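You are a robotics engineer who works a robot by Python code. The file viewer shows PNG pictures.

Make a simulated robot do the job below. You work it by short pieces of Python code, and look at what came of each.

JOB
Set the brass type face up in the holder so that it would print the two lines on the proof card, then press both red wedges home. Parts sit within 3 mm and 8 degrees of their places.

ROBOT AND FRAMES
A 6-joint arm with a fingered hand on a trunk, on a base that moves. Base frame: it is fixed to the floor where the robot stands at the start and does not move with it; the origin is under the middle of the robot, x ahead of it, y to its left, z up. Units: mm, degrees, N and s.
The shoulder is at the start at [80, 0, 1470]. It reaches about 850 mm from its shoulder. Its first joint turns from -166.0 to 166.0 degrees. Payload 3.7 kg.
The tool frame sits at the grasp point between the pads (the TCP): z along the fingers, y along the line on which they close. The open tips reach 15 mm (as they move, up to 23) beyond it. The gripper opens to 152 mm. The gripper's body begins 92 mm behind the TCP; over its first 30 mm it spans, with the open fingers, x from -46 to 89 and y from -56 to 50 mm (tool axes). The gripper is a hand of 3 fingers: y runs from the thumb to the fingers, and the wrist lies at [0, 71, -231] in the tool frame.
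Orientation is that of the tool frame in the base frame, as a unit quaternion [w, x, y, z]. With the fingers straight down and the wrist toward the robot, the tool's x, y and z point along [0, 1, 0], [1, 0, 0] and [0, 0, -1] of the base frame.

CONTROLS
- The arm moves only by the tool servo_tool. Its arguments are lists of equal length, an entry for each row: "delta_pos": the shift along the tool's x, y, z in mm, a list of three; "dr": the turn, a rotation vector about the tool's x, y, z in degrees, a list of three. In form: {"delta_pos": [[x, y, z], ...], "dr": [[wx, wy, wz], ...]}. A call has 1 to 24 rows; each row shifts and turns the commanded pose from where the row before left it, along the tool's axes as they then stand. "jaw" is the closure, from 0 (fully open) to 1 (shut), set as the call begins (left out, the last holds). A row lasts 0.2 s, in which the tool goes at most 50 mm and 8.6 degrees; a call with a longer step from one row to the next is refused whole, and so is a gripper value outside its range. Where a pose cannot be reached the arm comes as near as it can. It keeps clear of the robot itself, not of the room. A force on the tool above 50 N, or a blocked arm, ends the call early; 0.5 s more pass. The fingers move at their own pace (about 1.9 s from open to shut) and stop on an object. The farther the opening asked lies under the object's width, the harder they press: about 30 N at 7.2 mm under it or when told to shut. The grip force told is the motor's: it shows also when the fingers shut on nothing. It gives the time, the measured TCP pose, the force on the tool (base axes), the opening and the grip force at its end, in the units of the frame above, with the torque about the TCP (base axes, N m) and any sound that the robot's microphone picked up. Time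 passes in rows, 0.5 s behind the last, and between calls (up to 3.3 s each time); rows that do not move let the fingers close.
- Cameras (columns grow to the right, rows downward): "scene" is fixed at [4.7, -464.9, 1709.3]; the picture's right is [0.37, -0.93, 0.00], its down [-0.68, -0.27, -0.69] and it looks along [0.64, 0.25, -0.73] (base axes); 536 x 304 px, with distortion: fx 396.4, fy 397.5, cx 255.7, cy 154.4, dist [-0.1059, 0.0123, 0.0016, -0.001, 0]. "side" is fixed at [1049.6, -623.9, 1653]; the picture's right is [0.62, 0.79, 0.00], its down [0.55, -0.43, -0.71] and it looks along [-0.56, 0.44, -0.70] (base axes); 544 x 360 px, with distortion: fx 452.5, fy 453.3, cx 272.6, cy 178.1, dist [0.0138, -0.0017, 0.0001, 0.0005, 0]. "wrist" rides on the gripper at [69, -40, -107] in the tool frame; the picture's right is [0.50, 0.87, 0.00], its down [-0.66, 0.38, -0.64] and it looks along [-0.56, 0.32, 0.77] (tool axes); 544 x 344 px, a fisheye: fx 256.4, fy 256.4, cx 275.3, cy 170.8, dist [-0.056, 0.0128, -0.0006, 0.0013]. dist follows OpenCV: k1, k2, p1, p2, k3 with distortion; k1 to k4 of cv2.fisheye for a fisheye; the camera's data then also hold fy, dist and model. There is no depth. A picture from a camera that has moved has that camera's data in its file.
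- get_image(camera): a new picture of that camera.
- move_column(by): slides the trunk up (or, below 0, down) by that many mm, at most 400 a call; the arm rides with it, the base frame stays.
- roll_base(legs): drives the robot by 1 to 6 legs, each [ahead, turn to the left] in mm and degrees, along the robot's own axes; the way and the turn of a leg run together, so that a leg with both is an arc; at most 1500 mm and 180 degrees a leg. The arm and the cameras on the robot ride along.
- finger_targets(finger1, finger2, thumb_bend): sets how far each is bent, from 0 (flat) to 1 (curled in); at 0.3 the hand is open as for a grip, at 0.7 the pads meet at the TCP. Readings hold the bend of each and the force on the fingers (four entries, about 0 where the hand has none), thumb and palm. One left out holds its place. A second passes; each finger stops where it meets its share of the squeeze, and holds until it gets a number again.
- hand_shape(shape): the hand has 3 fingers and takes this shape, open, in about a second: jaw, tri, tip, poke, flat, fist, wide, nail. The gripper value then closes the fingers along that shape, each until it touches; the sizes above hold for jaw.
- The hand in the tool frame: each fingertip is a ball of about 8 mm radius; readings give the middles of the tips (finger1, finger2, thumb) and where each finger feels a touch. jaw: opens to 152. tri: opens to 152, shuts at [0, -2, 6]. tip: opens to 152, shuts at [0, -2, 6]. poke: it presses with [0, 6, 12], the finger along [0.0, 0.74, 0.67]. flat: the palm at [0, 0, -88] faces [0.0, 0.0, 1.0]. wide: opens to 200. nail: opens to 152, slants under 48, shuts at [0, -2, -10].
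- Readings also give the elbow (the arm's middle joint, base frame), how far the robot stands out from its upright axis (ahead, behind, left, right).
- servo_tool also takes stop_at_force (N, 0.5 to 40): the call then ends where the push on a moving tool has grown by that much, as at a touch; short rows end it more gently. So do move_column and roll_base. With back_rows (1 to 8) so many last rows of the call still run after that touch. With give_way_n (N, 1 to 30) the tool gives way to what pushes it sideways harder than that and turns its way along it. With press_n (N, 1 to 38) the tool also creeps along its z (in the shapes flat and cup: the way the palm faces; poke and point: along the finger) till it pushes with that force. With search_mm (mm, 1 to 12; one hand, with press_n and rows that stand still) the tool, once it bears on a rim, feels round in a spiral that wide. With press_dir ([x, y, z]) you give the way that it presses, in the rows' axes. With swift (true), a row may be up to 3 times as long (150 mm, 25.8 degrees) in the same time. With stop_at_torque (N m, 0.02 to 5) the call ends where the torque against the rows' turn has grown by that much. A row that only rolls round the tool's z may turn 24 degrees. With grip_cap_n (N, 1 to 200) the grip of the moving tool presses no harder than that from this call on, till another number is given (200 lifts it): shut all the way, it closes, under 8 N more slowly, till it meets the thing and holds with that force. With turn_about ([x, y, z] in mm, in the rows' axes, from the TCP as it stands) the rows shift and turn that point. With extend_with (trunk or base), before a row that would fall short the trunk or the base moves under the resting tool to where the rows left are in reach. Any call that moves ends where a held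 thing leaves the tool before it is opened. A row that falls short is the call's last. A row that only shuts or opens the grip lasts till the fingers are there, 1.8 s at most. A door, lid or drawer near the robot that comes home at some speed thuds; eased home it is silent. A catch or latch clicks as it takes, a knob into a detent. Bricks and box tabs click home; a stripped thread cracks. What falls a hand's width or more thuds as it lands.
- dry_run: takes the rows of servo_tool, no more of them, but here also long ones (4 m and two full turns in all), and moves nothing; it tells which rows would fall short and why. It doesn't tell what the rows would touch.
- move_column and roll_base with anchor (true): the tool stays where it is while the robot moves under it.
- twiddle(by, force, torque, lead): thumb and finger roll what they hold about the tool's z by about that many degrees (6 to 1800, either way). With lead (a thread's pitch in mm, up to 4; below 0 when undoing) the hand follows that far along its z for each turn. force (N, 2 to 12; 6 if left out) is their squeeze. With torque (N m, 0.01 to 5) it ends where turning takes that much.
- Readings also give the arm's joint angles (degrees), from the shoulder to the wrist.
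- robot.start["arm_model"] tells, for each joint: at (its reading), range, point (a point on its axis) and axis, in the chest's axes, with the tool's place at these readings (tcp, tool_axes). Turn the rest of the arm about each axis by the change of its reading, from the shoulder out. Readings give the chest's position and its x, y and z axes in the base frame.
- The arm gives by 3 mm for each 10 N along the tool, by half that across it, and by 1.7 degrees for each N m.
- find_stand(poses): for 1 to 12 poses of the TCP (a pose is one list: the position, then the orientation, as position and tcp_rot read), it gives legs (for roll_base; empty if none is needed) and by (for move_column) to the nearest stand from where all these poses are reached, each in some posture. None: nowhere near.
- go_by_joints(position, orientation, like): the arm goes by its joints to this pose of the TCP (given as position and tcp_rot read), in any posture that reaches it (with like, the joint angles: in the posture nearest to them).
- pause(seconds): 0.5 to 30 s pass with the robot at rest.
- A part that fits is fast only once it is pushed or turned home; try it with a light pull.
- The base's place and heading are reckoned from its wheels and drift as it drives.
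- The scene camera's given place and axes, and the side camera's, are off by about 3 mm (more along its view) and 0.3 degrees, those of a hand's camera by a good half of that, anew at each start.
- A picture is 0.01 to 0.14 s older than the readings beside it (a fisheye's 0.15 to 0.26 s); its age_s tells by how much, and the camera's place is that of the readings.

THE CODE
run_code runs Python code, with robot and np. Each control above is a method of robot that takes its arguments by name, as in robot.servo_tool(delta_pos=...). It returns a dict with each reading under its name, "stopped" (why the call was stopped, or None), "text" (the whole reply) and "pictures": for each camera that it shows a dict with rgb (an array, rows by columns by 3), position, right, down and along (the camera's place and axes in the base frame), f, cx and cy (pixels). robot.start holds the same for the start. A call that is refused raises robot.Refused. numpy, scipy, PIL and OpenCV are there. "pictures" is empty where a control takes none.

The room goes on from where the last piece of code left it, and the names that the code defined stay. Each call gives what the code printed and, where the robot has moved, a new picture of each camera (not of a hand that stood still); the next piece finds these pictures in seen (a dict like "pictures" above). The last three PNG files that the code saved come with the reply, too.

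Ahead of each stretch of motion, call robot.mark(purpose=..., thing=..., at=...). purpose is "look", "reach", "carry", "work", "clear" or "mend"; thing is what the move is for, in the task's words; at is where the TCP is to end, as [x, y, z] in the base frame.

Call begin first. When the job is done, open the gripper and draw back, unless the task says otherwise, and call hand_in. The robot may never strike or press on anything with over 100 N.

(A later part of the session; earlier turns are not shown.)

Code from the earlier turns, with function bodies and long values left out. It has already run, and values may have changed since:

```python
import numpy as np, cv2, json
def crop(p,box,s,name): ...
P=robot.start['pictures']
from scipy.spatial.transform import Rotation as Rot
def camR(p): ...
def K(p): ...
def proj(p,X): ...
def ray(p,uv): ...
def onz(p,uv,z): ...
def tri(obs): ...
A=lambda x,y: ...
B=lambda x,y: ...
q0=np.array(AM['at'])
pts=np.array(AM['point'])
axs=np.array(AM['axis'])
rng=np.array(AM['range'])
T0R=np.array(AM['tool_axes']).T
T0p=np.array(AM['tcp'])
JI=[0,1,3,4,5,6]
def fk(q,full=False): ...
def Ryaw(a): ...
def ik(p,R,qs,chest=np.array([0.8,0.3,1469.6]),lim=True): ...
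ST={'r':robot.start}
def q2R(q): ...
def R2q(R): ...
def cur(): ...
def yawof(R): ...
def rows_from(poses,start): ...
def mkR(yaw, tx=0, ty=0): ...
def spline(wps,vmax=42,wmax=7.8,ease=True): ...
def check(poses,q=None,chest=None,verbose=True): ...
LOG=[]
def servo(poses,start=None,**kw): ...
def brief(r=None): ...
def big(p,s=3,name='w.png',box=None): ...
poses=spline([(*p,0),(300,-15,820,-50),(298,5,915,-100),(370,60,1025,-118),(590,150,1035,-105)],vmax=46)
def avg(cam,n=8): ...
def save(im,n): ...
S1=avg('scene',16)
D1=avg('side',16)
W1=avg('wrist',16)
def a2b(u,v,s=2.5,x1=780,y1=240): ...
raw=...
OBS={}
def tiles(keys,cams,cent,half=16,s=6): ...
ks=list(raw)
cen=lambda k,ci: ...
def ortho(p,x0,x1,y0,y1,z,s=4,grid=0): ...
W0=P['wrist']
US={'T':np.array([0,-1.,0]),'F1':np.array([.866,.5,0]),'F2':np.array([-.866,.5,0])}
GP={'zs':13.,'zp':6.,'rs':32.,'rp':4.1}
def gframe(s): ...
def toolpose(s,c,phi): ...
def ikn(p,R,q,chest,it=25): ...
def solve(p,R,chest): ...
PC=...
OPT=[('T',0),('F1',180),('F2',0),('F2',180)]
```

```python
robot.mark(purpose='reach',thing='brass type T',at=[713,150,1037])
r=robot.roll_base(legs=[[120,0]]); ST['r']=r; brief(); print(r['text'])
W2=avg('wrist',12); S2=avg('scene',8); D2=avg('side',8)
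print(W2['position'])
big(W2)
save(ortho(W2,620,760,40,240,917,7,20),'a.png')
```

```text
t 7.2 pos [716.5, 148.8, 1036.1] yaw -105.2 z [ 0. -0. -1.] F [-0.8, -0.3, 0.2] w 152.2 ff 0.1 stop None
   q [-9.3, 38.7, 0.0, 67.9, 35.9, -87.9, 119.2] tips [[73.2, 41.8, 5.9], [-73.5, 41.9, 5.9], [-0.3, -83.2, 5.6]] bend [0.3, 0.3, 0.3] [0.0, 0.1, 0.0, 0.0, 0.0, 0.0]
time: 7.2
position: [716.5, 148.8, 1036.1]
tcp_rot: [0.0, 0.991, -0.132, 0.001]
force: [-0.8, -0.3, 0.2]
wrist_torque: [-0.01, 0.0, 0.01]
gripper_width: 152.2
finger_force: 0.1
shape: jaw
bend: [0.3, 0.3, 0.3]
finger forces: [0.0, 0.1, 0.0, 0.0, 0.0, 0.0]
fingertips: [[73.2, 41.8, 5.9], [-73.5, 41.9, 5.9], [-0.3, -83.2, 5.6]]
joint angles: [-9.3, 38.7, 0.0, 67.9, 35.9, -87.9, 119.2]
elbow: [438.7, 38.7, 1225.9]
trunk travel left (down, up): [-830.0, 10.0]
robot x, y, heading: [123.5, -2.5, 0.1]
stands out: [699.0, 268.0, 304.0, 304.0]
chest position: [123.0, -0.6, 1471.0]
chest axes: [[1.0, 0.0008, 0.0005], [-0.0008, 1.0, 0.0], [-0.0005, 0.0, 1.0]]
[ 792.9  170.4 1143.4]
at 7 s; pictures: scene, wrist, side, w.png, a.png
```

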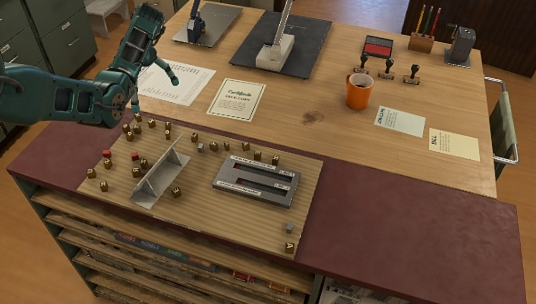

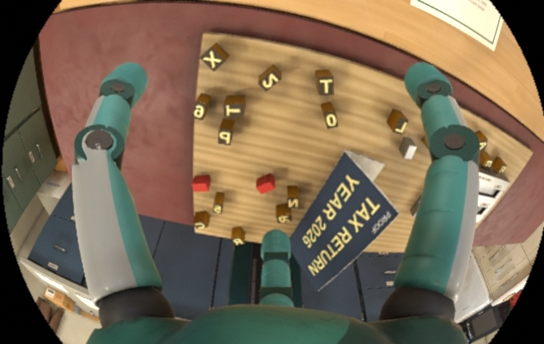

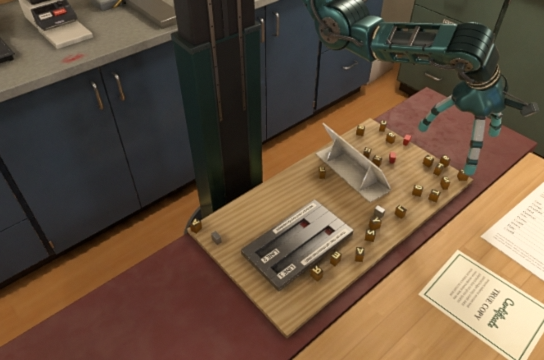

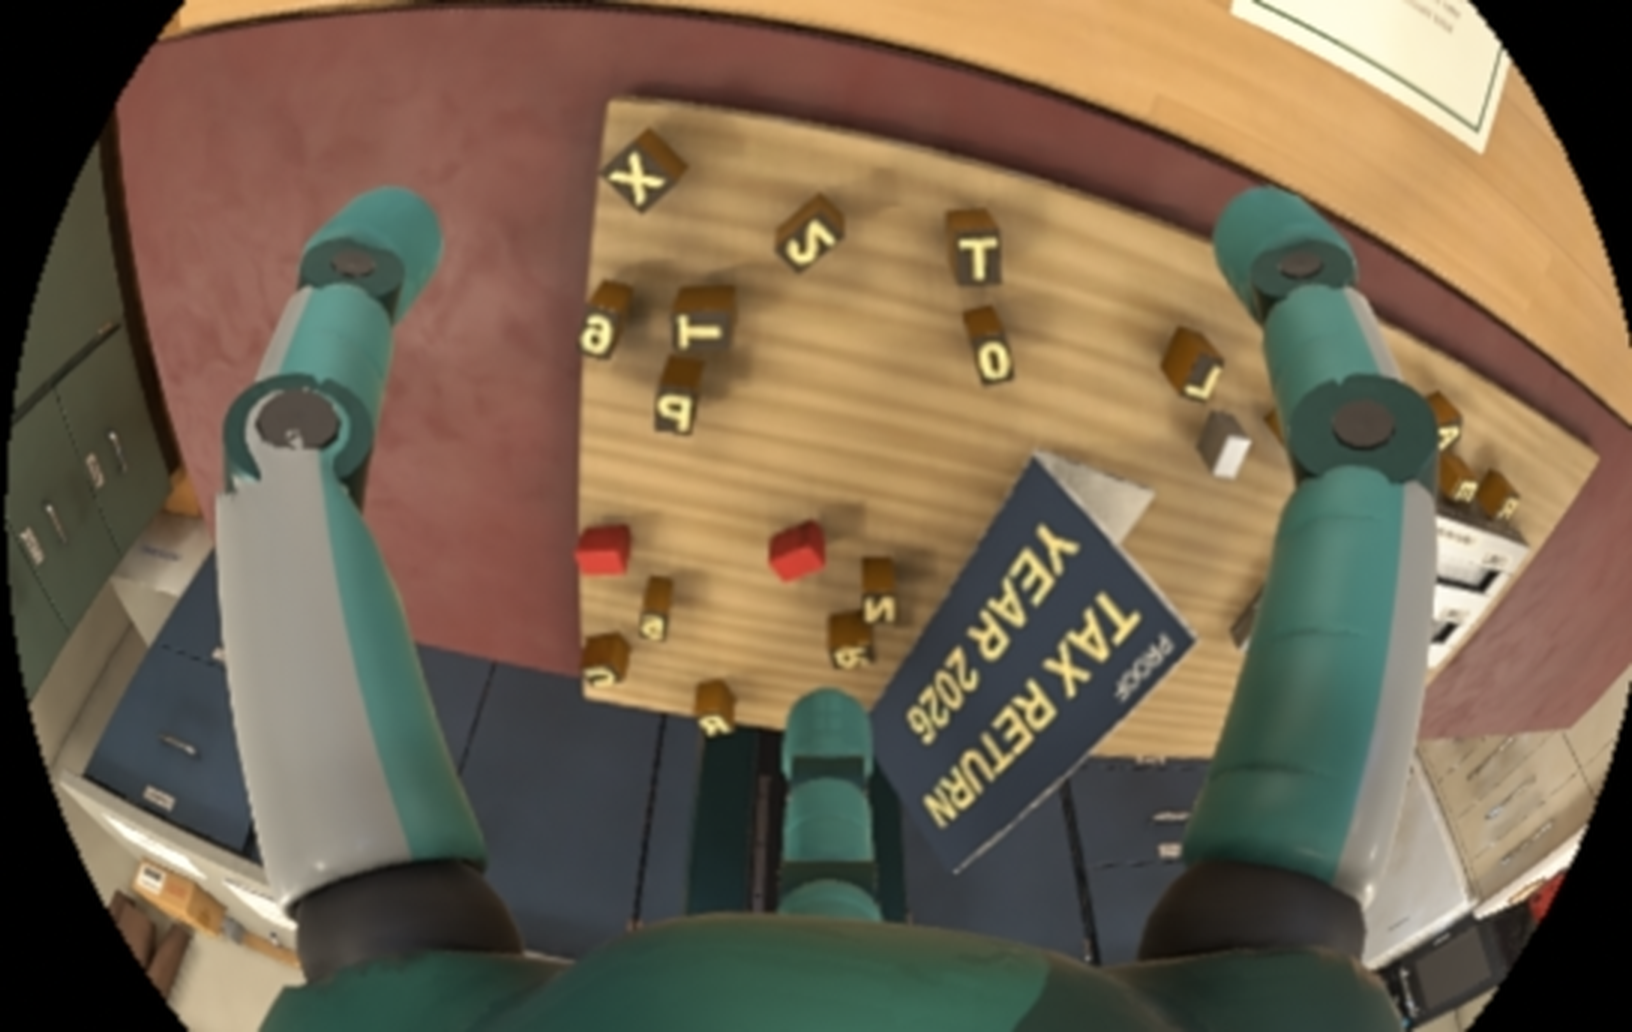

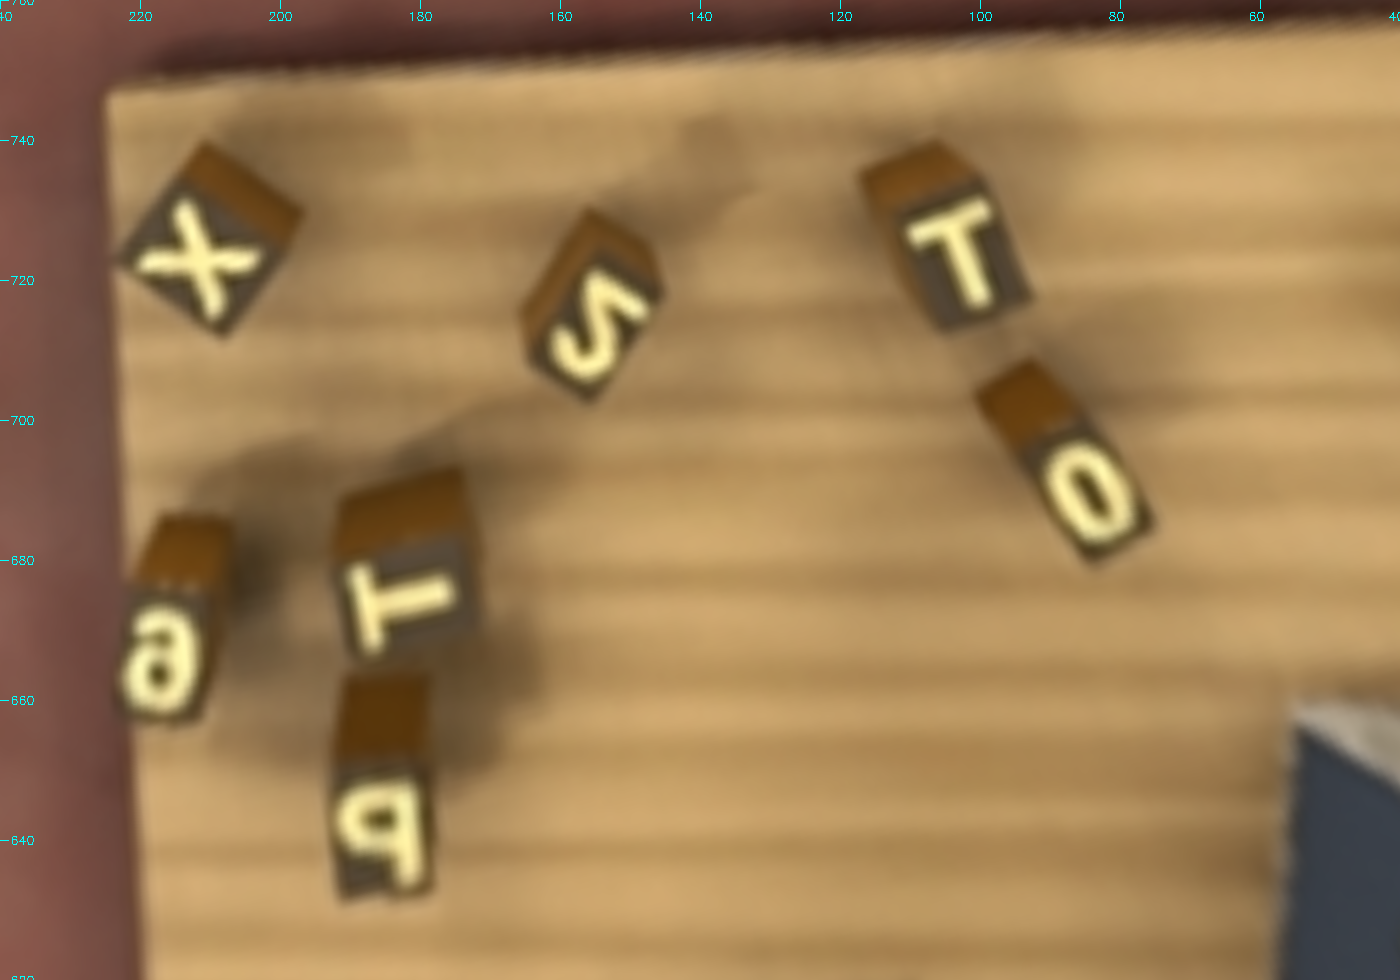

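```python
import time
from scipy.special import erf
for W,r in ((W0,robot.start),(W1,LOG[0]),(W2,ST['r'])):
    R=q2R(r['tcp_rot']); print(R.T@(W['position']-np.array(r['position'])),(camR(W)@R).round(4).tolist())
def boxpts(c,th,w,L,H,Rt=None):
    # c: middle of the top; th: heading of the letter's top
    u=np.array([np.cos(np.radians(th)),np.sin(np.radians(th)),0]); v=np.array([-u[1],u[0],0]); z=np.array([0,0,1.])
    if Rt is not None: u,v,z=Rt@u,Rt@v,Rt@z
    top=np.array([c+a*u*L/2+b*v*w/2 for a,b in((1,1),(1,-1),(-1,-1),(-1,1))])
    return np.vstack([top,top-z*H])
FACES=[(0,1,2,3),(1,0,4,5),(2,1,5,6),(3,2,6,7),(0,3,7,4)]
def soft(poly,U,V,sg):
    a=np.ones(U.shape); n=len(poly); ar=sum(poly[i,0]*poly[(i+1)%n,1]-poly[i,1]*poly[(i+1)%n,0] for i in range(n)); s=np.sign(ar)
    for i in range(n):
        p,q=poly[i],poly[(i+1)%n]; d=q-p; l=np.hypot(*d)+1e-9
        a=a*.5*(1+erf(s*(d[0]*(V-p[1])-d[1]*(U-p[0]))/l/sg/1.414))
    return a
def visfaces(p,X):
    c=X.mean(0); out=[]
    for f in FACES:
        m=X[list(f)].mean(0); n=np.cross(X[f[1]]-X[f[0]],X[f[2]]-X[f[1]]); n*=np.sign(n@(m-c))/np.linalg.norm(n)
        v=p['position']-m
        if n@v/np.linalg.norm(v)>.03: out.append(f)
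    return out
def fingermask(im):
    im=im.astype(int); return cv2.dilate(((im[...,1]>im[...,0]+4)).astype(np.uint8),np.ones((3,3)))>0
def boxres(p,Xf,x0,glyph=True,sg=.85,pad=4,extra=None):
    X=Xf(x0); uv=proj(p,X); fs=visfaces(p,X); h,w=p['rgb'].shape[:2]
    m=np.zeros((h,w),np.uint8); cv2.fillConvexPoly(m,cv2.convexHull(np.round(uv).astype(np.int32)),1)
    m=cv2.dilate(m,cv2.getStructuringElement(cv2.MORPH_ELLIPSE,(2*pad+1,2*pad+1)))>0
    m&=~fingermask(p['rgb'])
    if extra is not None: m&=~extra
    if glyph:
        t=np.zeros((h,w),np.uint8); cv2.fillConvexPoly(t,np.round(uv[:4]).astype(np.int32),1)
        g=(p['rgb'][...,1]>205)&(p['rgb'][...,0].astype(int)-p['rgb'][...,1]<28)&(t>0)
        m&=~(cv2.dilate(g.astype(np.uint8),cv2.getStructuringElement(cv2.MORPH_ELLIPSE,(3,3)),iterations=2 if np.linalg.norm(uv[0]-uv[2])>32 else 1)>0)
    V,U=np.nonzero(m); I=p['rgb'][V,U].astype(float); U=U.astype(float);V=V.astype(float)
    un=(U-U.mean())/20; vn=(V-V.mean())/20
    def res(x):
        uv=proj(p,Xf(x)); al=[soft(uv[list(f)],U,V,sg) for f in fs]
        hull=cv2.convexHull(uv.astype(np.float32)).reshape(-1,2).astype(float); a=soft(hull,U,V,sg); sm=np.sum(al,0)+1e-9
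        al=[k/sm*a for k in al]; b=1-a
        Am=np.stack(al+[b,b*un,b*vn,b*un*un,b*un*vn,b*vn*vn],1); wt=np.ones(len(U))
        for _ in range(3):
            C=np.linalg.lstsq(Am*wt[:,None],I*wt[:,None],rcond=None)[0]; e=I-Am@C; n=np.linalg.norm(e,axis=1); wt=1/np.sqrt(1+(n/22)**2)
        return (e*np.sqrt(np.log1p((n/22)**2)/(n/22+1e-6)**2)[:,None]).ravel()
    return res
def gn(f,x0,steps,it=12):
    x=np.array(x0,float); steps=np.array(steps,float); r=f(x); lam=1e-3
    for _ in range(it):
        J=np.stack([(f(x+np.eye(len(x))[i]*steps[i])-f(x-np.eye(len(x))[i]*steps[i]))/2 for i in range(len(x))],1)
        H=J.T@J; d=-np.linalg.solve(H+lam*np.diag(np.diag(H))+1e-6*np.eye(len(x)),J.T@r)
        best=None
        for k in (2,1,.5,.2):
            rn=f(x+k*d*steps)
            if best is None or rn@rn<best[0]: best=(rn@rn,k,rn)
        if best[0]>=r@r: break
        x=x+best[1]*d*steps; r=best[2]
        if np.abs(best[1]*d).max()<.05: break
    return x,np.sqrt(np.mean(r**2))
def drawbox(p,X,s=8,half=26,label=''):
    uv=proj(p,X); c=np.round(uv.mean(0)).astype(int); M=np.array([[s,0,-s*(c[0]-half)+(s-1)/2],[0,s,-s*(c[1]-half)+(s-1)/2]],float)
    im=cv2.warpAffine(p['rgb'],M,(2*half*s,2*half*s),flags=cv2.INTER_CUBIC); q=uv@M[:,:2].T+M[:,2]
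    for f in visfaces(p,X): cv2.polylines(im,[np.round(q[list(f)]*16).astype(np.int32)],True,(0,255,255),1,cv2.LINE_AA,4)
    cv2.putText(im,label,(3,14),0,.5,(255,255,255),1); return im
def mosaic(ims,n=4):
    ims=list(ims)
    while len(ims)%n: ims.append(np.zeros_like(ims[0]))
    return np.vstack([np.hstack(ims[i:i+n]) for i in range(0,len(ims),n)])
ims=[]
for k,W,x in [('X',W2,(723,211.5,55,15)),('2b',W2,(713,155,146,11)),('Ta',W2,(723.5,103,22,14)),('0',W2,(690,84,30,11)),('6',W2,(666,216.5,-7,11)),('Tb',W2,(674,181,102,14)),('P',W2,(642,185,3,14)),('P',W1,(644,185,3,14))]:
    Xf=lambda x:boxpts(np.array([x[0],x[1],916.5]),x[2],x[3],x[4],x[5]); x=np.r_[x,20,24]
    for _ in range(2): x,e=gn(boxres(W,Xf,x),x,[.2,.2,1,.2,.2,.3])
    print(k,x,round(e,1)); ims.append(drawbox(W,Xf(x),label=k,half=22))
save(mosaic(ims),'a.png')
```

```text
[  69.85  -38.95 -106.04] [[0.4995, 0.8663, -0.0037], [-0.6644, 0.3804, -0.6434], [-0.5559, 0.3238, 0.7656]]
[  68.    -38.78 -106.32] [[0.4979, 0.8672, 0.0023], [-0.6638, 0.3829, -0.6424], [-0.558, 0.3184, 0.7663]]
[  68.3   -40.87 -107.15] [[0.5022, 0.8647, 0.0008], [-0.6615, 0.3848, -0.6437], [-0.5569, 0.3228, 0.7653]]
X [723.25 211.42  52.73  15.64  20.41  23.87] 8.3
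2b [713.21 154.93 147.99  11.07  19.87  24.5 ] 8.1
Ta [723.18 102.42  22.38  14.01  19.7   22.4 ] 7.4
0 [690.18  84.48  32.71  11.83  20.26  20.67] 7.7
6 [666.9  216.18  -6.2   11.14  19.93  19.83] 8.5
Tb [677.07 182.21 106.56  10.44  19.96  21.76] 8.3
P [640.99 185.77   4.12  13.57  18.9   23.69] 8.1
P [644.55 185.13   4.47  13.17  18.98  68.65] 7.4
at 7 s; pictures: a.png
```

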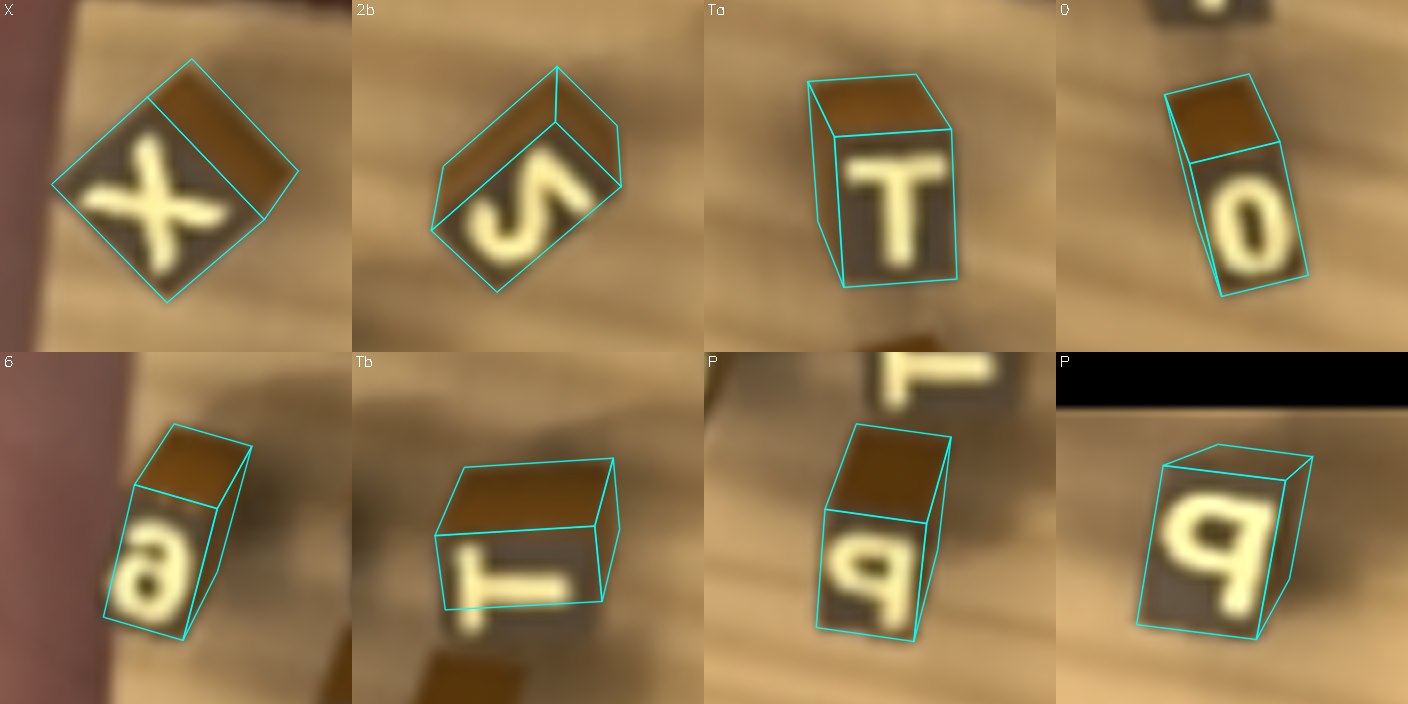

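```python
Rt0=Rot.from_matrix(T0R).as_matrix(); pt0=T0p+np.array([0,0,1469.6])
CAM_R=camR(W0)@Rt0; CAM_P=Rt0.T@(W0['position']-pt0); print(CAM_P,CAM_R.round(4))
def toolof(W):
    R=camR(W).T@CAM_R; return W['position']-R@CAM_P,R
p0=np.array(robot.start['position']);Rr0=q2R(robot.start['tcp_rot'])
pe,Re=poses[-1]
pa,Ra=toolof(W0); pred=pa+Ra@Rr0.T@(pe-p0); Rp=Ra@Rr0.T@Re
pb,Rb=toolof(W1); print('pred',pred,'cam',pb,'read',LOG[0]['position'],np.degrees(Rot.from_matrix(Rb@Rp.T).as_rotvec()))
print('fk',fk(np.array(LOG[0]['joint angles']))[0]+np.array([0,0,1469.6]))
print(toolof(W2)[0],ST['r']['position'],fk(np.array(ST['r']['joint angles']))[0]+np.array([123.5,0,1469.6]))
print(LOG[0]['pictures'].keys(), [ (LOG[0]['pictures'][c]['position']) for c in LOG[0]['pictures']], W1['position'])
```

```text
[  69.21  -39.9  -106.9 ] [[ 0.5   0.87 -0.  ]
 [-0.66  0.38 -0.64]
 [-0.56  0.32  0.77]]
pred [ 590.76  150.42 1034.76] cam [ 591.88  149.94 1036.38] read [593.3, 150.1, 1037.1] [-0.07  0.08 -0.17]
fk [ 593.77  149.83 1036.5 ]
[ 715.88  150.   1036.35] [716.5, 148.8, 1036.1] [ 717.04  149.63 1035.93]
dict_keys([]) [] [ 669.1  170.3 1143.3]
at 7 s; pictures: none, as the robot has not moved
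```

```python
def look(n=6):
    W=avg('wrist',n); ST['W']=W; ST['T']=toolof(W); VIEWS.append(W); return W
VIEWS=[W1,W2]; ST['T']=toolof(W2)
def servo(poses,start=None,**kw):
    start=ST['T'] if start is None else start
    dp,dr=rows_from(poses,start)
    r=robot.servo_tool(delta_pos=dp,dr=dr,**kw); ST['r']=r; LOG.append(r); ST['cmd']=poses[-1]; ST['T']=poses[-1]; return r
def err():
    p,R=ST['T']; pc,Rc=ST['cmd']; print('tool',p.round(2),'yaw %.2f'%yawof(R),'off cmd',(p-pc).round(2),np.degrees(Rot.from_matrix(R@Rc.T).as_rotvec()).round(2))
p,R=ST['T']
poses=spline([(*p,yawof(R)),(723,102.5,962,-157.6)])
qs=check(poses,verbose=False); print(len(poses),qs[-1])
robot.mark(purpose='reach',thing='brass type T',at=[723,102,922])
r=servo(poses,jaw=.75); brief()
W3=look(); err(); big(W3)
```

```text
8 [ -9.5   29.16   0.    69.01   9.62 -59.25 165.11]
t 9.2 pos [722.9, 103.2, 961.0] yaw -157.8 z [-0.  0. -1.] F [0.4, 0.4, 0.8] w 41.0 ff 0.0 stop None
   q [-9.4, 29.3, 0.0, 68.8, 9.7, -59.3, 165.4] tips [[24.1, 14.5, 7.1], [-24.8, 14.6, 7.5], [0.0, -30.7, 6.9]] bend [0.59, 0.59, 0.58] [0.0, 0.1, 0.1, 0.1, 0.0, 0.1]
tool [723.06 103.32 960.71] yaw -157.90 off cmd [ 0.06  0.82 -1.29] [ 0.27  0.07 -0.3 ]
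at 9 s; pictures: scene, wrist, side, w.png
```

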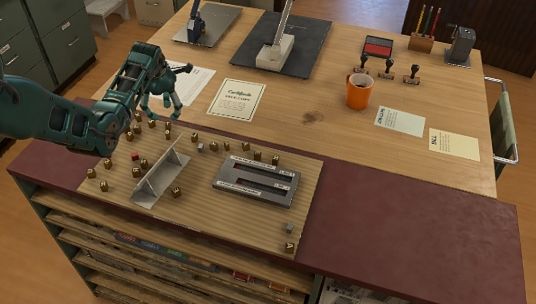

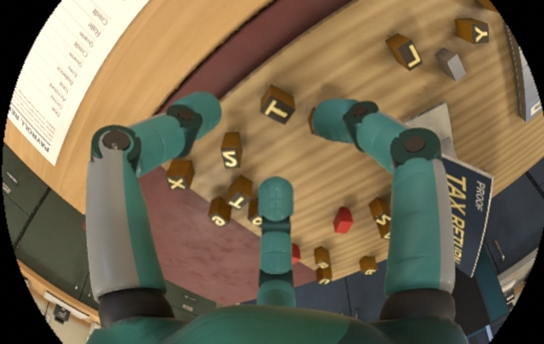

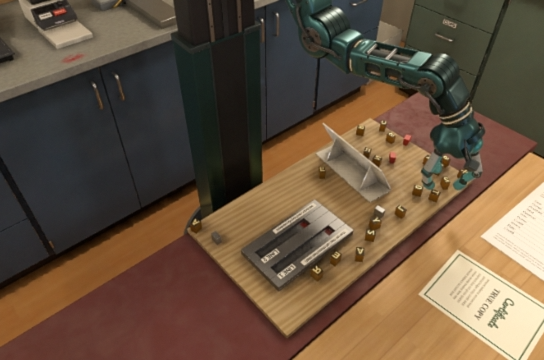

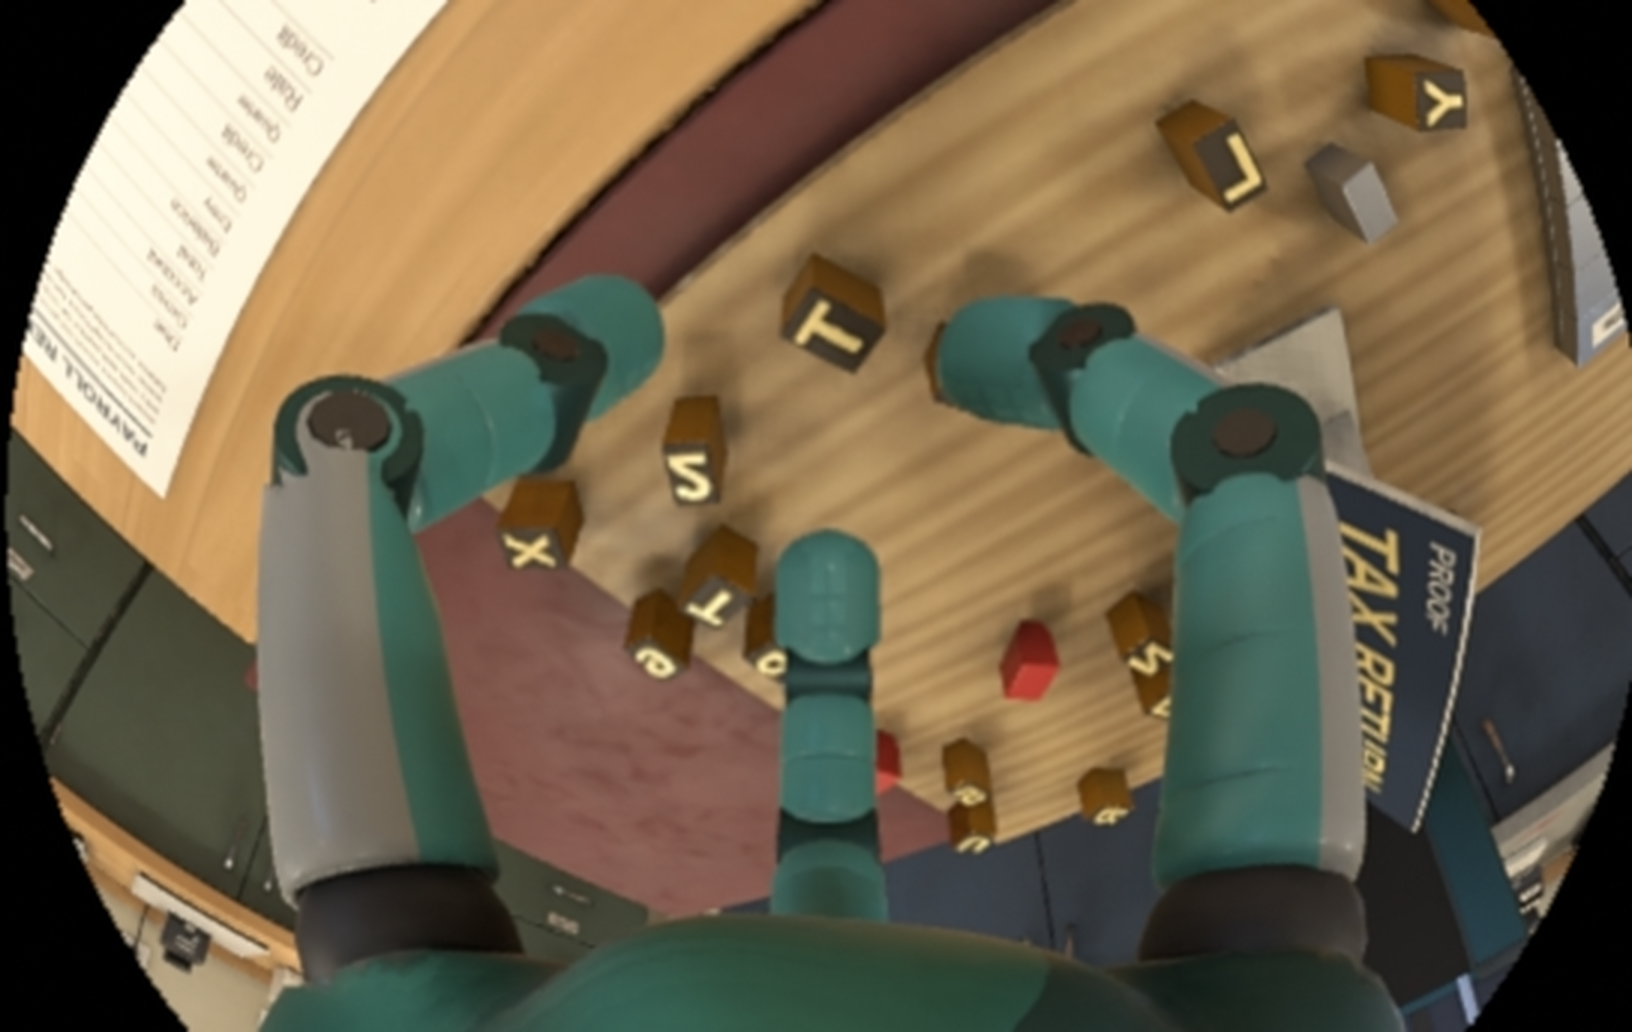

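```python
def overlay(W,tips=None,box=(150,70,400,240),s=6,boxes=(),name='a.png',lines=()):
    x0,y0,x1,y1=box; M=np.array([[s,0,-s*x0+(s-1)/2],[0,s,-s*y0+(s-1)/2]],float)
    im=cv2.warpAffine(W['rgb'],M,(int((x1-x0)*s),int((y1-y0)*s)),flags=cv2.INTER_CUBIC); T=lambda uv:uv@M[:,:2].T+M[:,2]
    pl=lambda X,c,cl=True:cv2.polylines(im,[np.round(T(proj(W,X))*16).astype(np.int32)],cl,c,1,cv2.LINE_AA,4)
    for c in (tips if tips is not None else []):
        v=c-W['position']; v/=np.linalg.norm(v); a=np.cross(v,[0,0,1]); a/=np.linalg.norm(a); b=np.cross(v,a); t=np.linspace(0,6.283,40)[:,None]
        pl(c+8*(a*np.cos(t)+b*np.sin(t)),(255,0,255))
    for X in boxes:
        for f in visfaces(W,X): pl(X[list(f)],(0,255,255))
    for X in lines: pl(np.array(X),(255,255,0),False)
    save(im,name)
def wtips(W=None,r=None):
    p,R=toolof(W or ST['W']); return [p+R@np.array(t) for t in (r or ST['r'])['fingertips']]
def fitp(W,x,w,z=916.5,L=20,H=24,glyph=True,free_w=False,extra=None):
    x=np.array(list(x[:3])+([w] if free_w else []),float)
    Xf=lambda x:boxpts(np.array([x[0],x[1],z]),x[2],x[3] if free_w else w,L,H)
    for _ in range(2): x,e=gn(boxres(W,Xf,x,glyph=glyph,extra=extra),x,[.15,.15,.7,.2][:len(x)])
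    return x,Xf(x),e
ims=[];FX={}
for k,x,w in [('X',(723,211.5,53),15.5),('2b',(713,155,148),11),('Ta',(723.2,102.4,22),14),('6',(667,216,-6),11),('L',(711,5,3),13),('Y',(699,-61,72),15)]:
    for i,W in enumerate((W1,W2,W3)):
        if (i==0 and k not in('L','Y')) or (i==1 and k=='Y'): continue
        xx,X,e=fitp(W,x,w); print(k,i,xx,round(e,1)); ims.append(drawbox(W,X,label=k+str(i),half=24,s=6)); FX[k,i]=xx
save(mosaic(ims,5),'b.png')
overlay(W3,wtips(),box=(120,70,430,250),s=5)
```

```text
X 1 [723.22 211.42  53.32] 8.3
X 2 [727.01 208.07  50.49] 9.4
2b 1 [713.29 154.95 148.13] 8.2
2b 2 [716.08 151.98 146.58] 7.7
Ta 1 [723.06 102.29  22.01] 7.5
Ta 2 [725.8   99.46  20.85] 10.1
6 1 [665.58 216.68  -5.41] 8.8
6 2 [670.12 213.9   -7.53] 9.5
L 0 [710.64   4.43   3.88] 8.6
L 1 [708.19   4.03   1.67] 8.1
L 2 [709.6    2.99   3.77] 10.3
Y 0 [698.96 -62.78  73.09] 11.0
Y 2 [697.49 -64.59  71.23] 7.7
at 9 s; pictures: b.png, a.png
```

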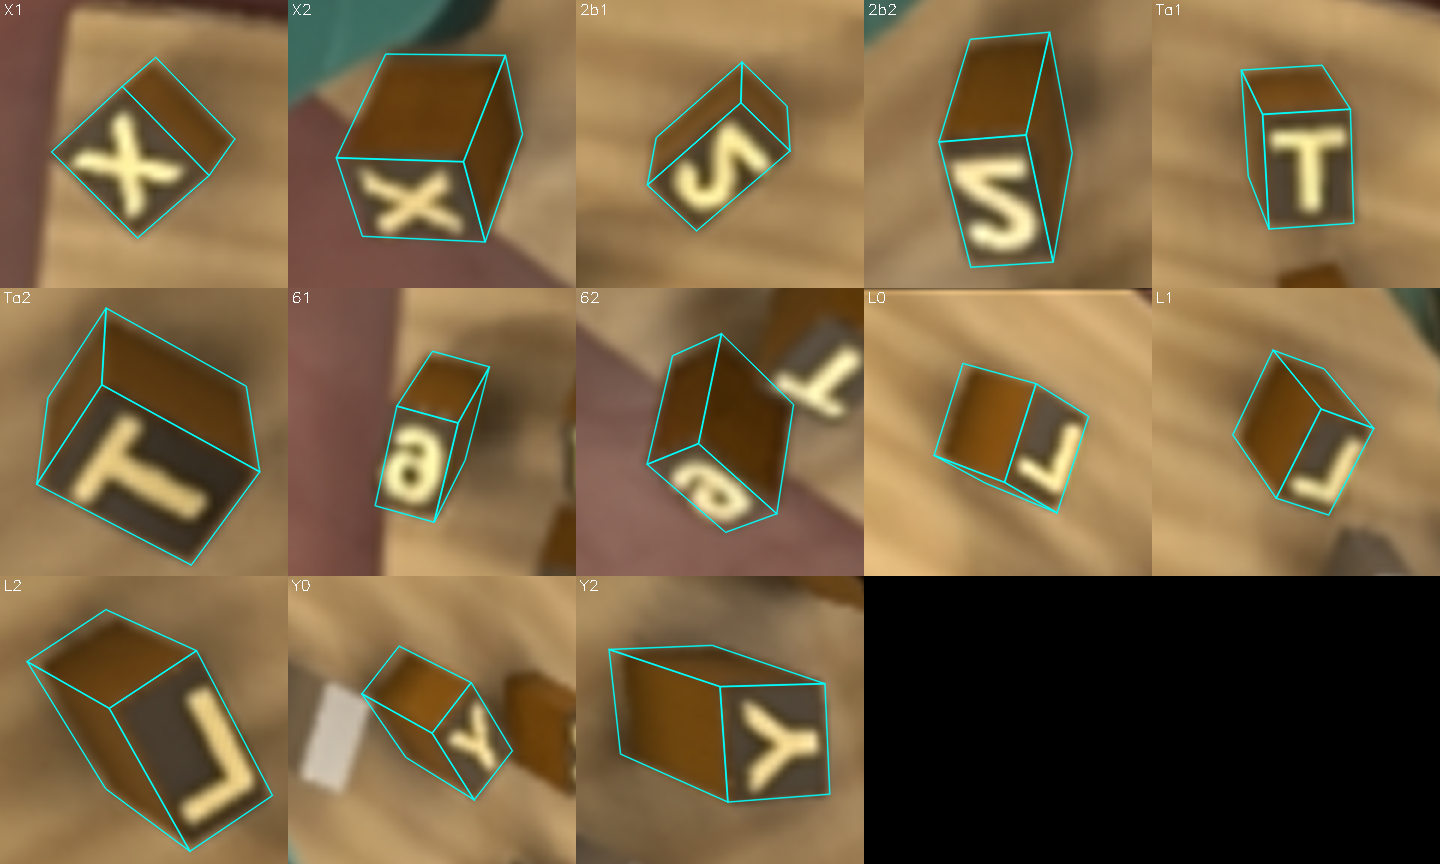

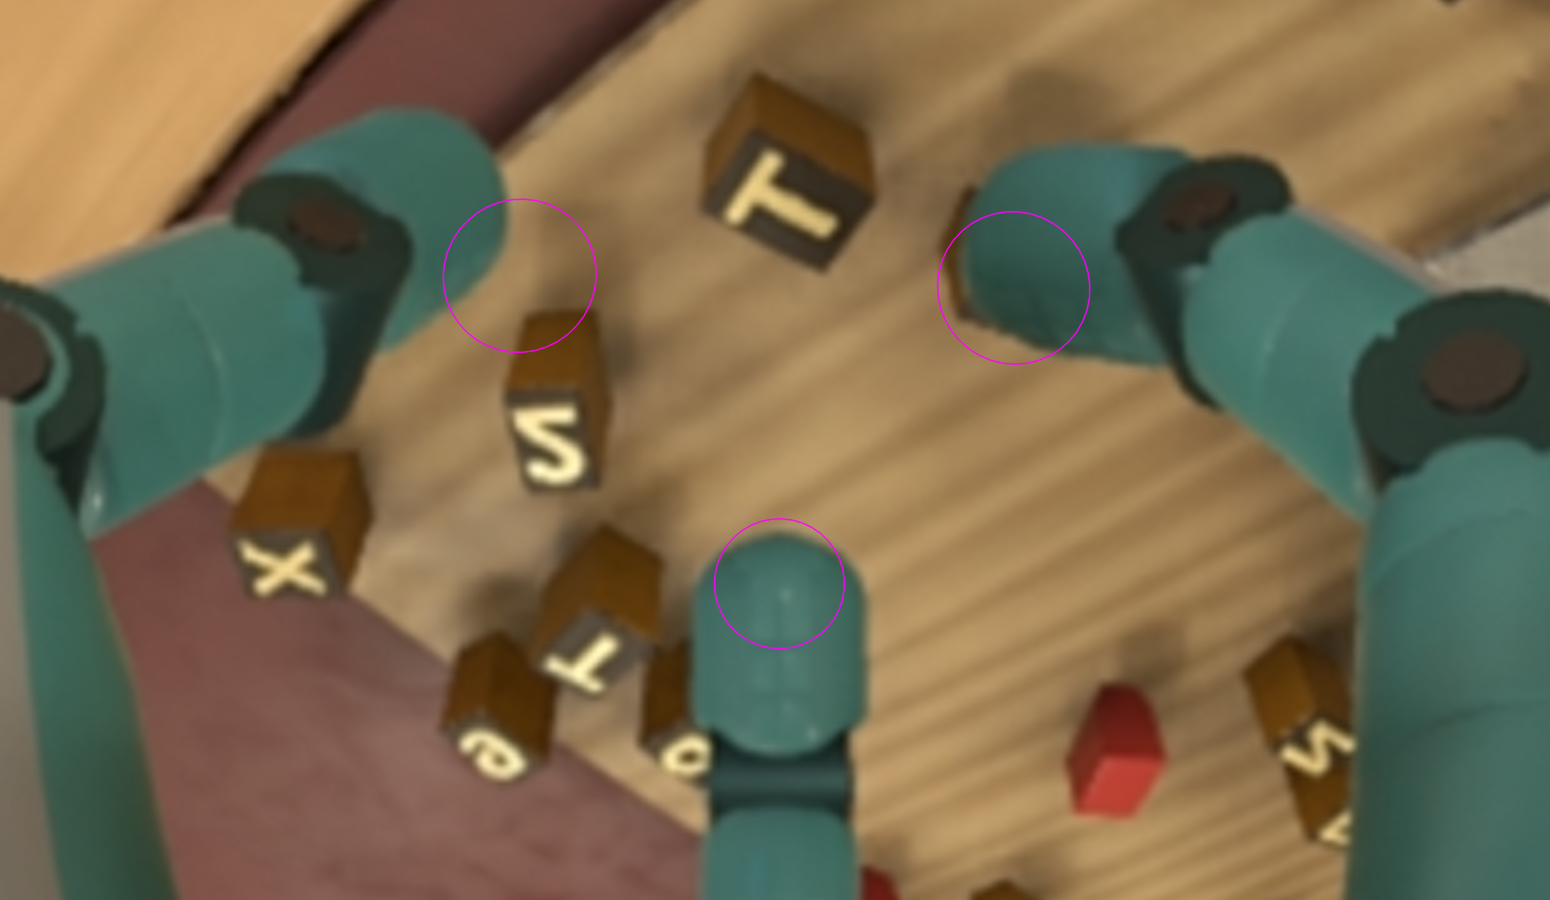

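```python
r=robot.get_image(camera='wrist'); print({k:v for k,v in r.items() if k!='pictures'}); Wn=r['pictures']['wrist']; print(Wn['position'],W3['position'],Wn['age_s'],W3['age_s'],np.abs(Wn['rgb'].astype(int)-W3['rgb']).mean())
r=robot.pause(seconds=.5); ST['r']=r; brief()
W3b=look(); err(); print(np.abs(W3b['rgb'].astype(int)-W3['rgb']).mean())
overlay(W3b,wtips(),box=(120,70,430,250),s=5)
```

```text
{'stopped': None, 'text': 'taken', 'taken': ''}
[ 786.2   53.7 1067.3] [ 786.2   53.7 1067.3] 0.234 0.234 5.124723908458733
t 9.7 pos [723.0, 103.4, 961.1] yaw -157.7 z [-0.  0. -1.] F [-0.3, -0.5, -0.6] w 34.3 ff 0.1 stop None
   q [-9.4, 29.3, 0.0, 68.9, 9.7, -59.3, 165.3] tips [[18.5, 11.0, 4.6], [-18.6, 10.9, 5.4], [-0.3, -24.8, 5.5]] bend [0.63, 0.63, 0.6] [0.0, 0.0, 0.0, 0.0, 0.0, 0.0]
tool [723.15 104.14 962.16] yaw -157.74 off cmd [0.15 1.64 0.16] [ 0.22  0.06 -0.14]
8.531964275535795
at 10 s; pictures: scene, wrist, side, a.png
```

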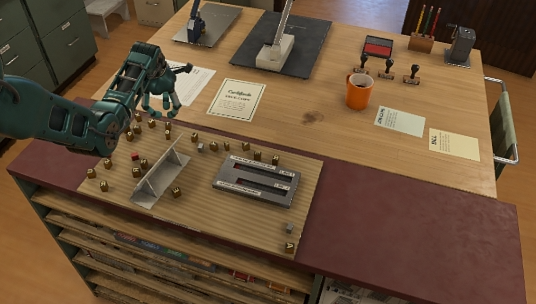

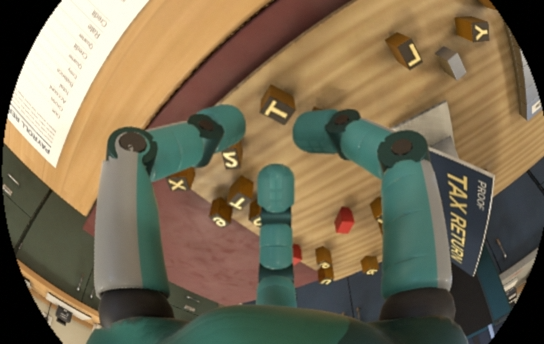

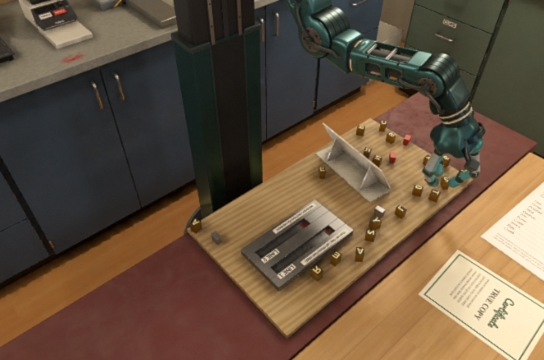

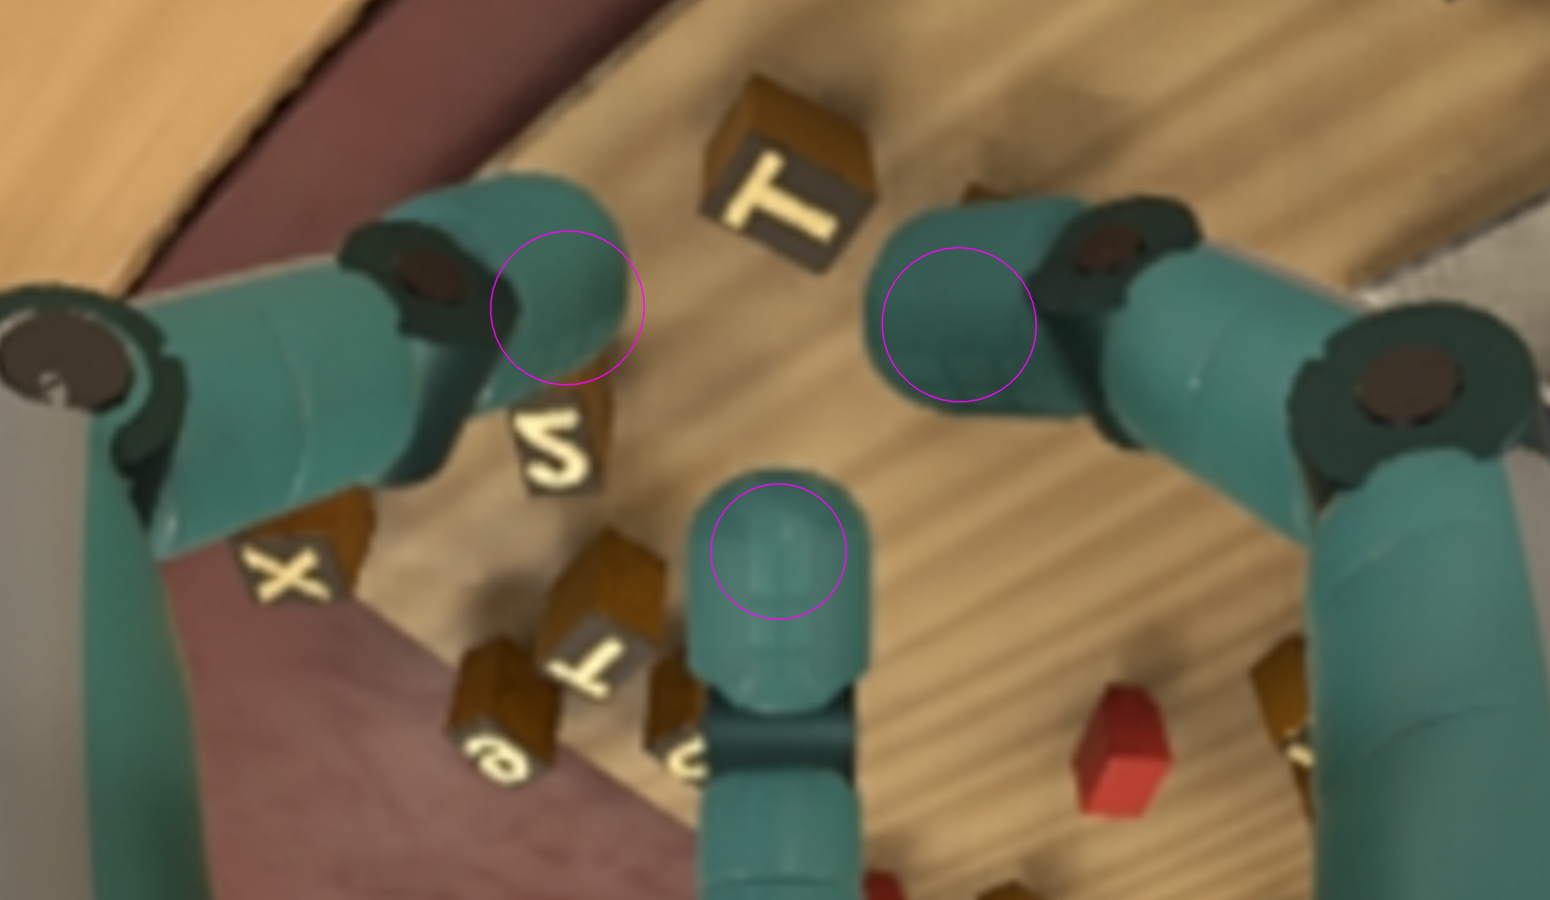

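```python
W3c=avg('wrist',8); print(W3c['position'],W3b['position'],np.abs(W3c['rgb'].astype(int)-W3b['rgb']).mean())
def adj(W,d):
    # camera moved by d[:3] (base) and turned by d[3:] (deg, base)
    V=dict(W); Rd=Rot.from_rotvec(np.radians(d[3:6])).as_matrix(); R=camR(W)@Rd.T
    V['position']=W['position']+np.asarray(d[:3]); V['right'],V['down'],V['along']=R; return V
def xbox(W,V,X):
    # points that look in W as X looks in V
    return (X-V['position'])@camR(V).T@camR(W)+W['position']
def bundle(x0,steps,blocks,priors,it=6,outer=2,sig=30.):
    # x0: dict name->value; blocks: (W, function(dict)->8 corners as seen from W, names, kwargs)
    names=list(x0); ix={n:i for i,n in enumerate(names)}; x=dict(x0)
    for o in range(outer):
        F=[(boxres(W,f,x,**kw),ns) for W,f,ns,kw in blocks]
        for _ in range(it):
            H=np.eye(len(names))*1e-9; g=np.zeros(len(names)); tot=0
            for f,ns in F:
                ns=[n for n in ns if n in steps]
                r=f(x)/sig; J=np.stack([(f({**x,n:x[n]+steps[n]})-f({**x,n:x[n]-steps[n]}))/2/steps[n]/sig for n in ns],1); I=[ix[n] for n in ns]
                H[np.ix_(I,I)]+=J.T@J; g[I]+=J.T@r; tot+=r@r
            for co,mu,s in priors:
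                a=np.zeros(len(names))
                for n,c in co.items(): a[ix[n]]=c/s
                r=(sum(c*x[n] for n,c in co.items())-mu)/s; H+=np.outer(a,a); g+=a*r; tot+=r*r
            d=-np.linalg.solve(H,g)
            for n in names:
                if n in steps: x[n]+=d[ix[n]]*1.3
        print('cost',round(tot,1),np.abs(d).max().round(3))
    return x,dict(zip(names,np.sqrt(np.diag(np.linalg.inv(H)))))
VW={'1':W1,'2':W2,'3':W3c}
use={'X':'23','2b':'23','Ta':'23','6':'23','L':'123','Y':'13','0':'2','P':'12','N':'12','5':'12','Rc':'12','U':'1','Rb':'1'}
init={'X':(723.5,211,52,15.5),'2b':(713.5,154.5,147,11),'Ta':(723.5,102,22,14),'6':(667,216,-6,11),'L':(709,4,3,13),'Y':(698,-63,72,15),'0':(690,84.5,31,11),'P':(642,185.5,4,13.5),'N':(568,88,20,15),'5':(530,180,0,11),'Rc':(461,142,28,15),'U':(484,203,122,15),'Rb':(534,89,120,15)}
x0={'z':916.,'L':20.,'H':22.5}; st={'z':.15,'L':.15,'H':.2}; pri=[({'z':1},916,5),({'L':1},20,.1),({'H':1},23,3)]
for k,v in init.items():
    for n,a,s in zip('xytw',v,(.15,.15,.7,.15)): x0[k+'.'+n]=float(a); st[k+'.'+n]=s
    pri.append(({k+'.w':1},v[3],1))
d0={'1':(-1.5,0,0),'2':(0,0,0),'3':(-2.5,2,0)}
for v in VW:
    for i in range(6):
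        x0[f'v{v}.{i}']=float(d0[v][i]) if i<3 else 0.; st[f'v{v}.{i}']=.15 if i<3 else .05
        pri.append(({f'v{v}.{i}':1},0,(2.5 if i<2 else 1) if i<3 else .25))
def mkblock(v,k,W):
    def f(x):
        V=adj(W,[x[f'v{v}.{i}'] for i in range(6)])
        return xbox(W,V,boxpts(np.array([x[k+'.x'],x[k+'.y'],x['z']]),x[k+'.t'],x[k+'.w'],x['L'],x['H']))
    return (W,f,['z','L','H']+[k+'.'+n for n in 'xytw']+[f'v{v}.{i}' for i in range(6)],{})
blocks=[mkblock(v,k,VW[v]) for k in use for v in use[k]]
t=time.time(); xb,sdv=bundle(x0,st,blocks,pri); print(time.time()-t)
print({n:(round(xb[n],2),round(sdv[n],2)) for n in('z','L','H')})
for k in init: print(k,np.array([xb[k+'.'+n] for n in 'xytw']))
for v in VW: print(v,np.array([xb[f'v{v}.{i}'] for i in range(6)]),np.array([sdv[f'v{v}.{i}'] for i in range(6)]))
save(mosaic([drawbox(b[0],b[1](xb),s=5,half=24,label=b[2][3]+b[2][7]) for b in blocks],6),'a.png')
```

```text
[ 786.4   54.8 1068.8] [ 786.4   54.8 1068.8] 3.095761015161879
cost 5177.5 0.716
cost 5237.4 0.682
16.13541841506958
{'z': (np.float64(913.69), np.float64(1.23)), 'L': (np.float64(19.9), np.float64(0.09)), 'H': (np.float64(23.02), np.float64(0.22))}
X [724.65 211.01  51.15  16.2 ]
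2b [714.27 154.16 147.41  11.45]
Ta [724.44 100.93  21.52  14.15]
6 [666.92 216.39  -5.89  11.32]
L [708.93   2.04   2.56  11.78]
Y [697.27 -67.61  71.83  15.67]
0 [690.44  82.52  32.2   11.84]
P [641.66 185.35   3.69  13.75]
N [562.7   84.43  19.08  14.81]
5 [523.53 180.1    4.38  11.89]
Rc [452.81 141.02  33.26  15.79]
U [476.78 202.94 119.96  13.96]
Rb [526.96  86.4  115.11  15.51]
1 [-1.74  0.43  1.77 -0.06  0.24  0.07] [1.57 1.56 0.7  0.17 0.18 0.15]
2 [ 1.64 -0.47 -0.28 -0.08 -0.07 -0.1 ] [1.51 1.54 0.68 0.13 0.13 0.15]
3 [ 0.09  0.04 -1.39 -0.16  0.04 -0.01] [1.54 1.56 0.69 0.12 0.18 0.15]
at 10 s; pictures: a.png
```

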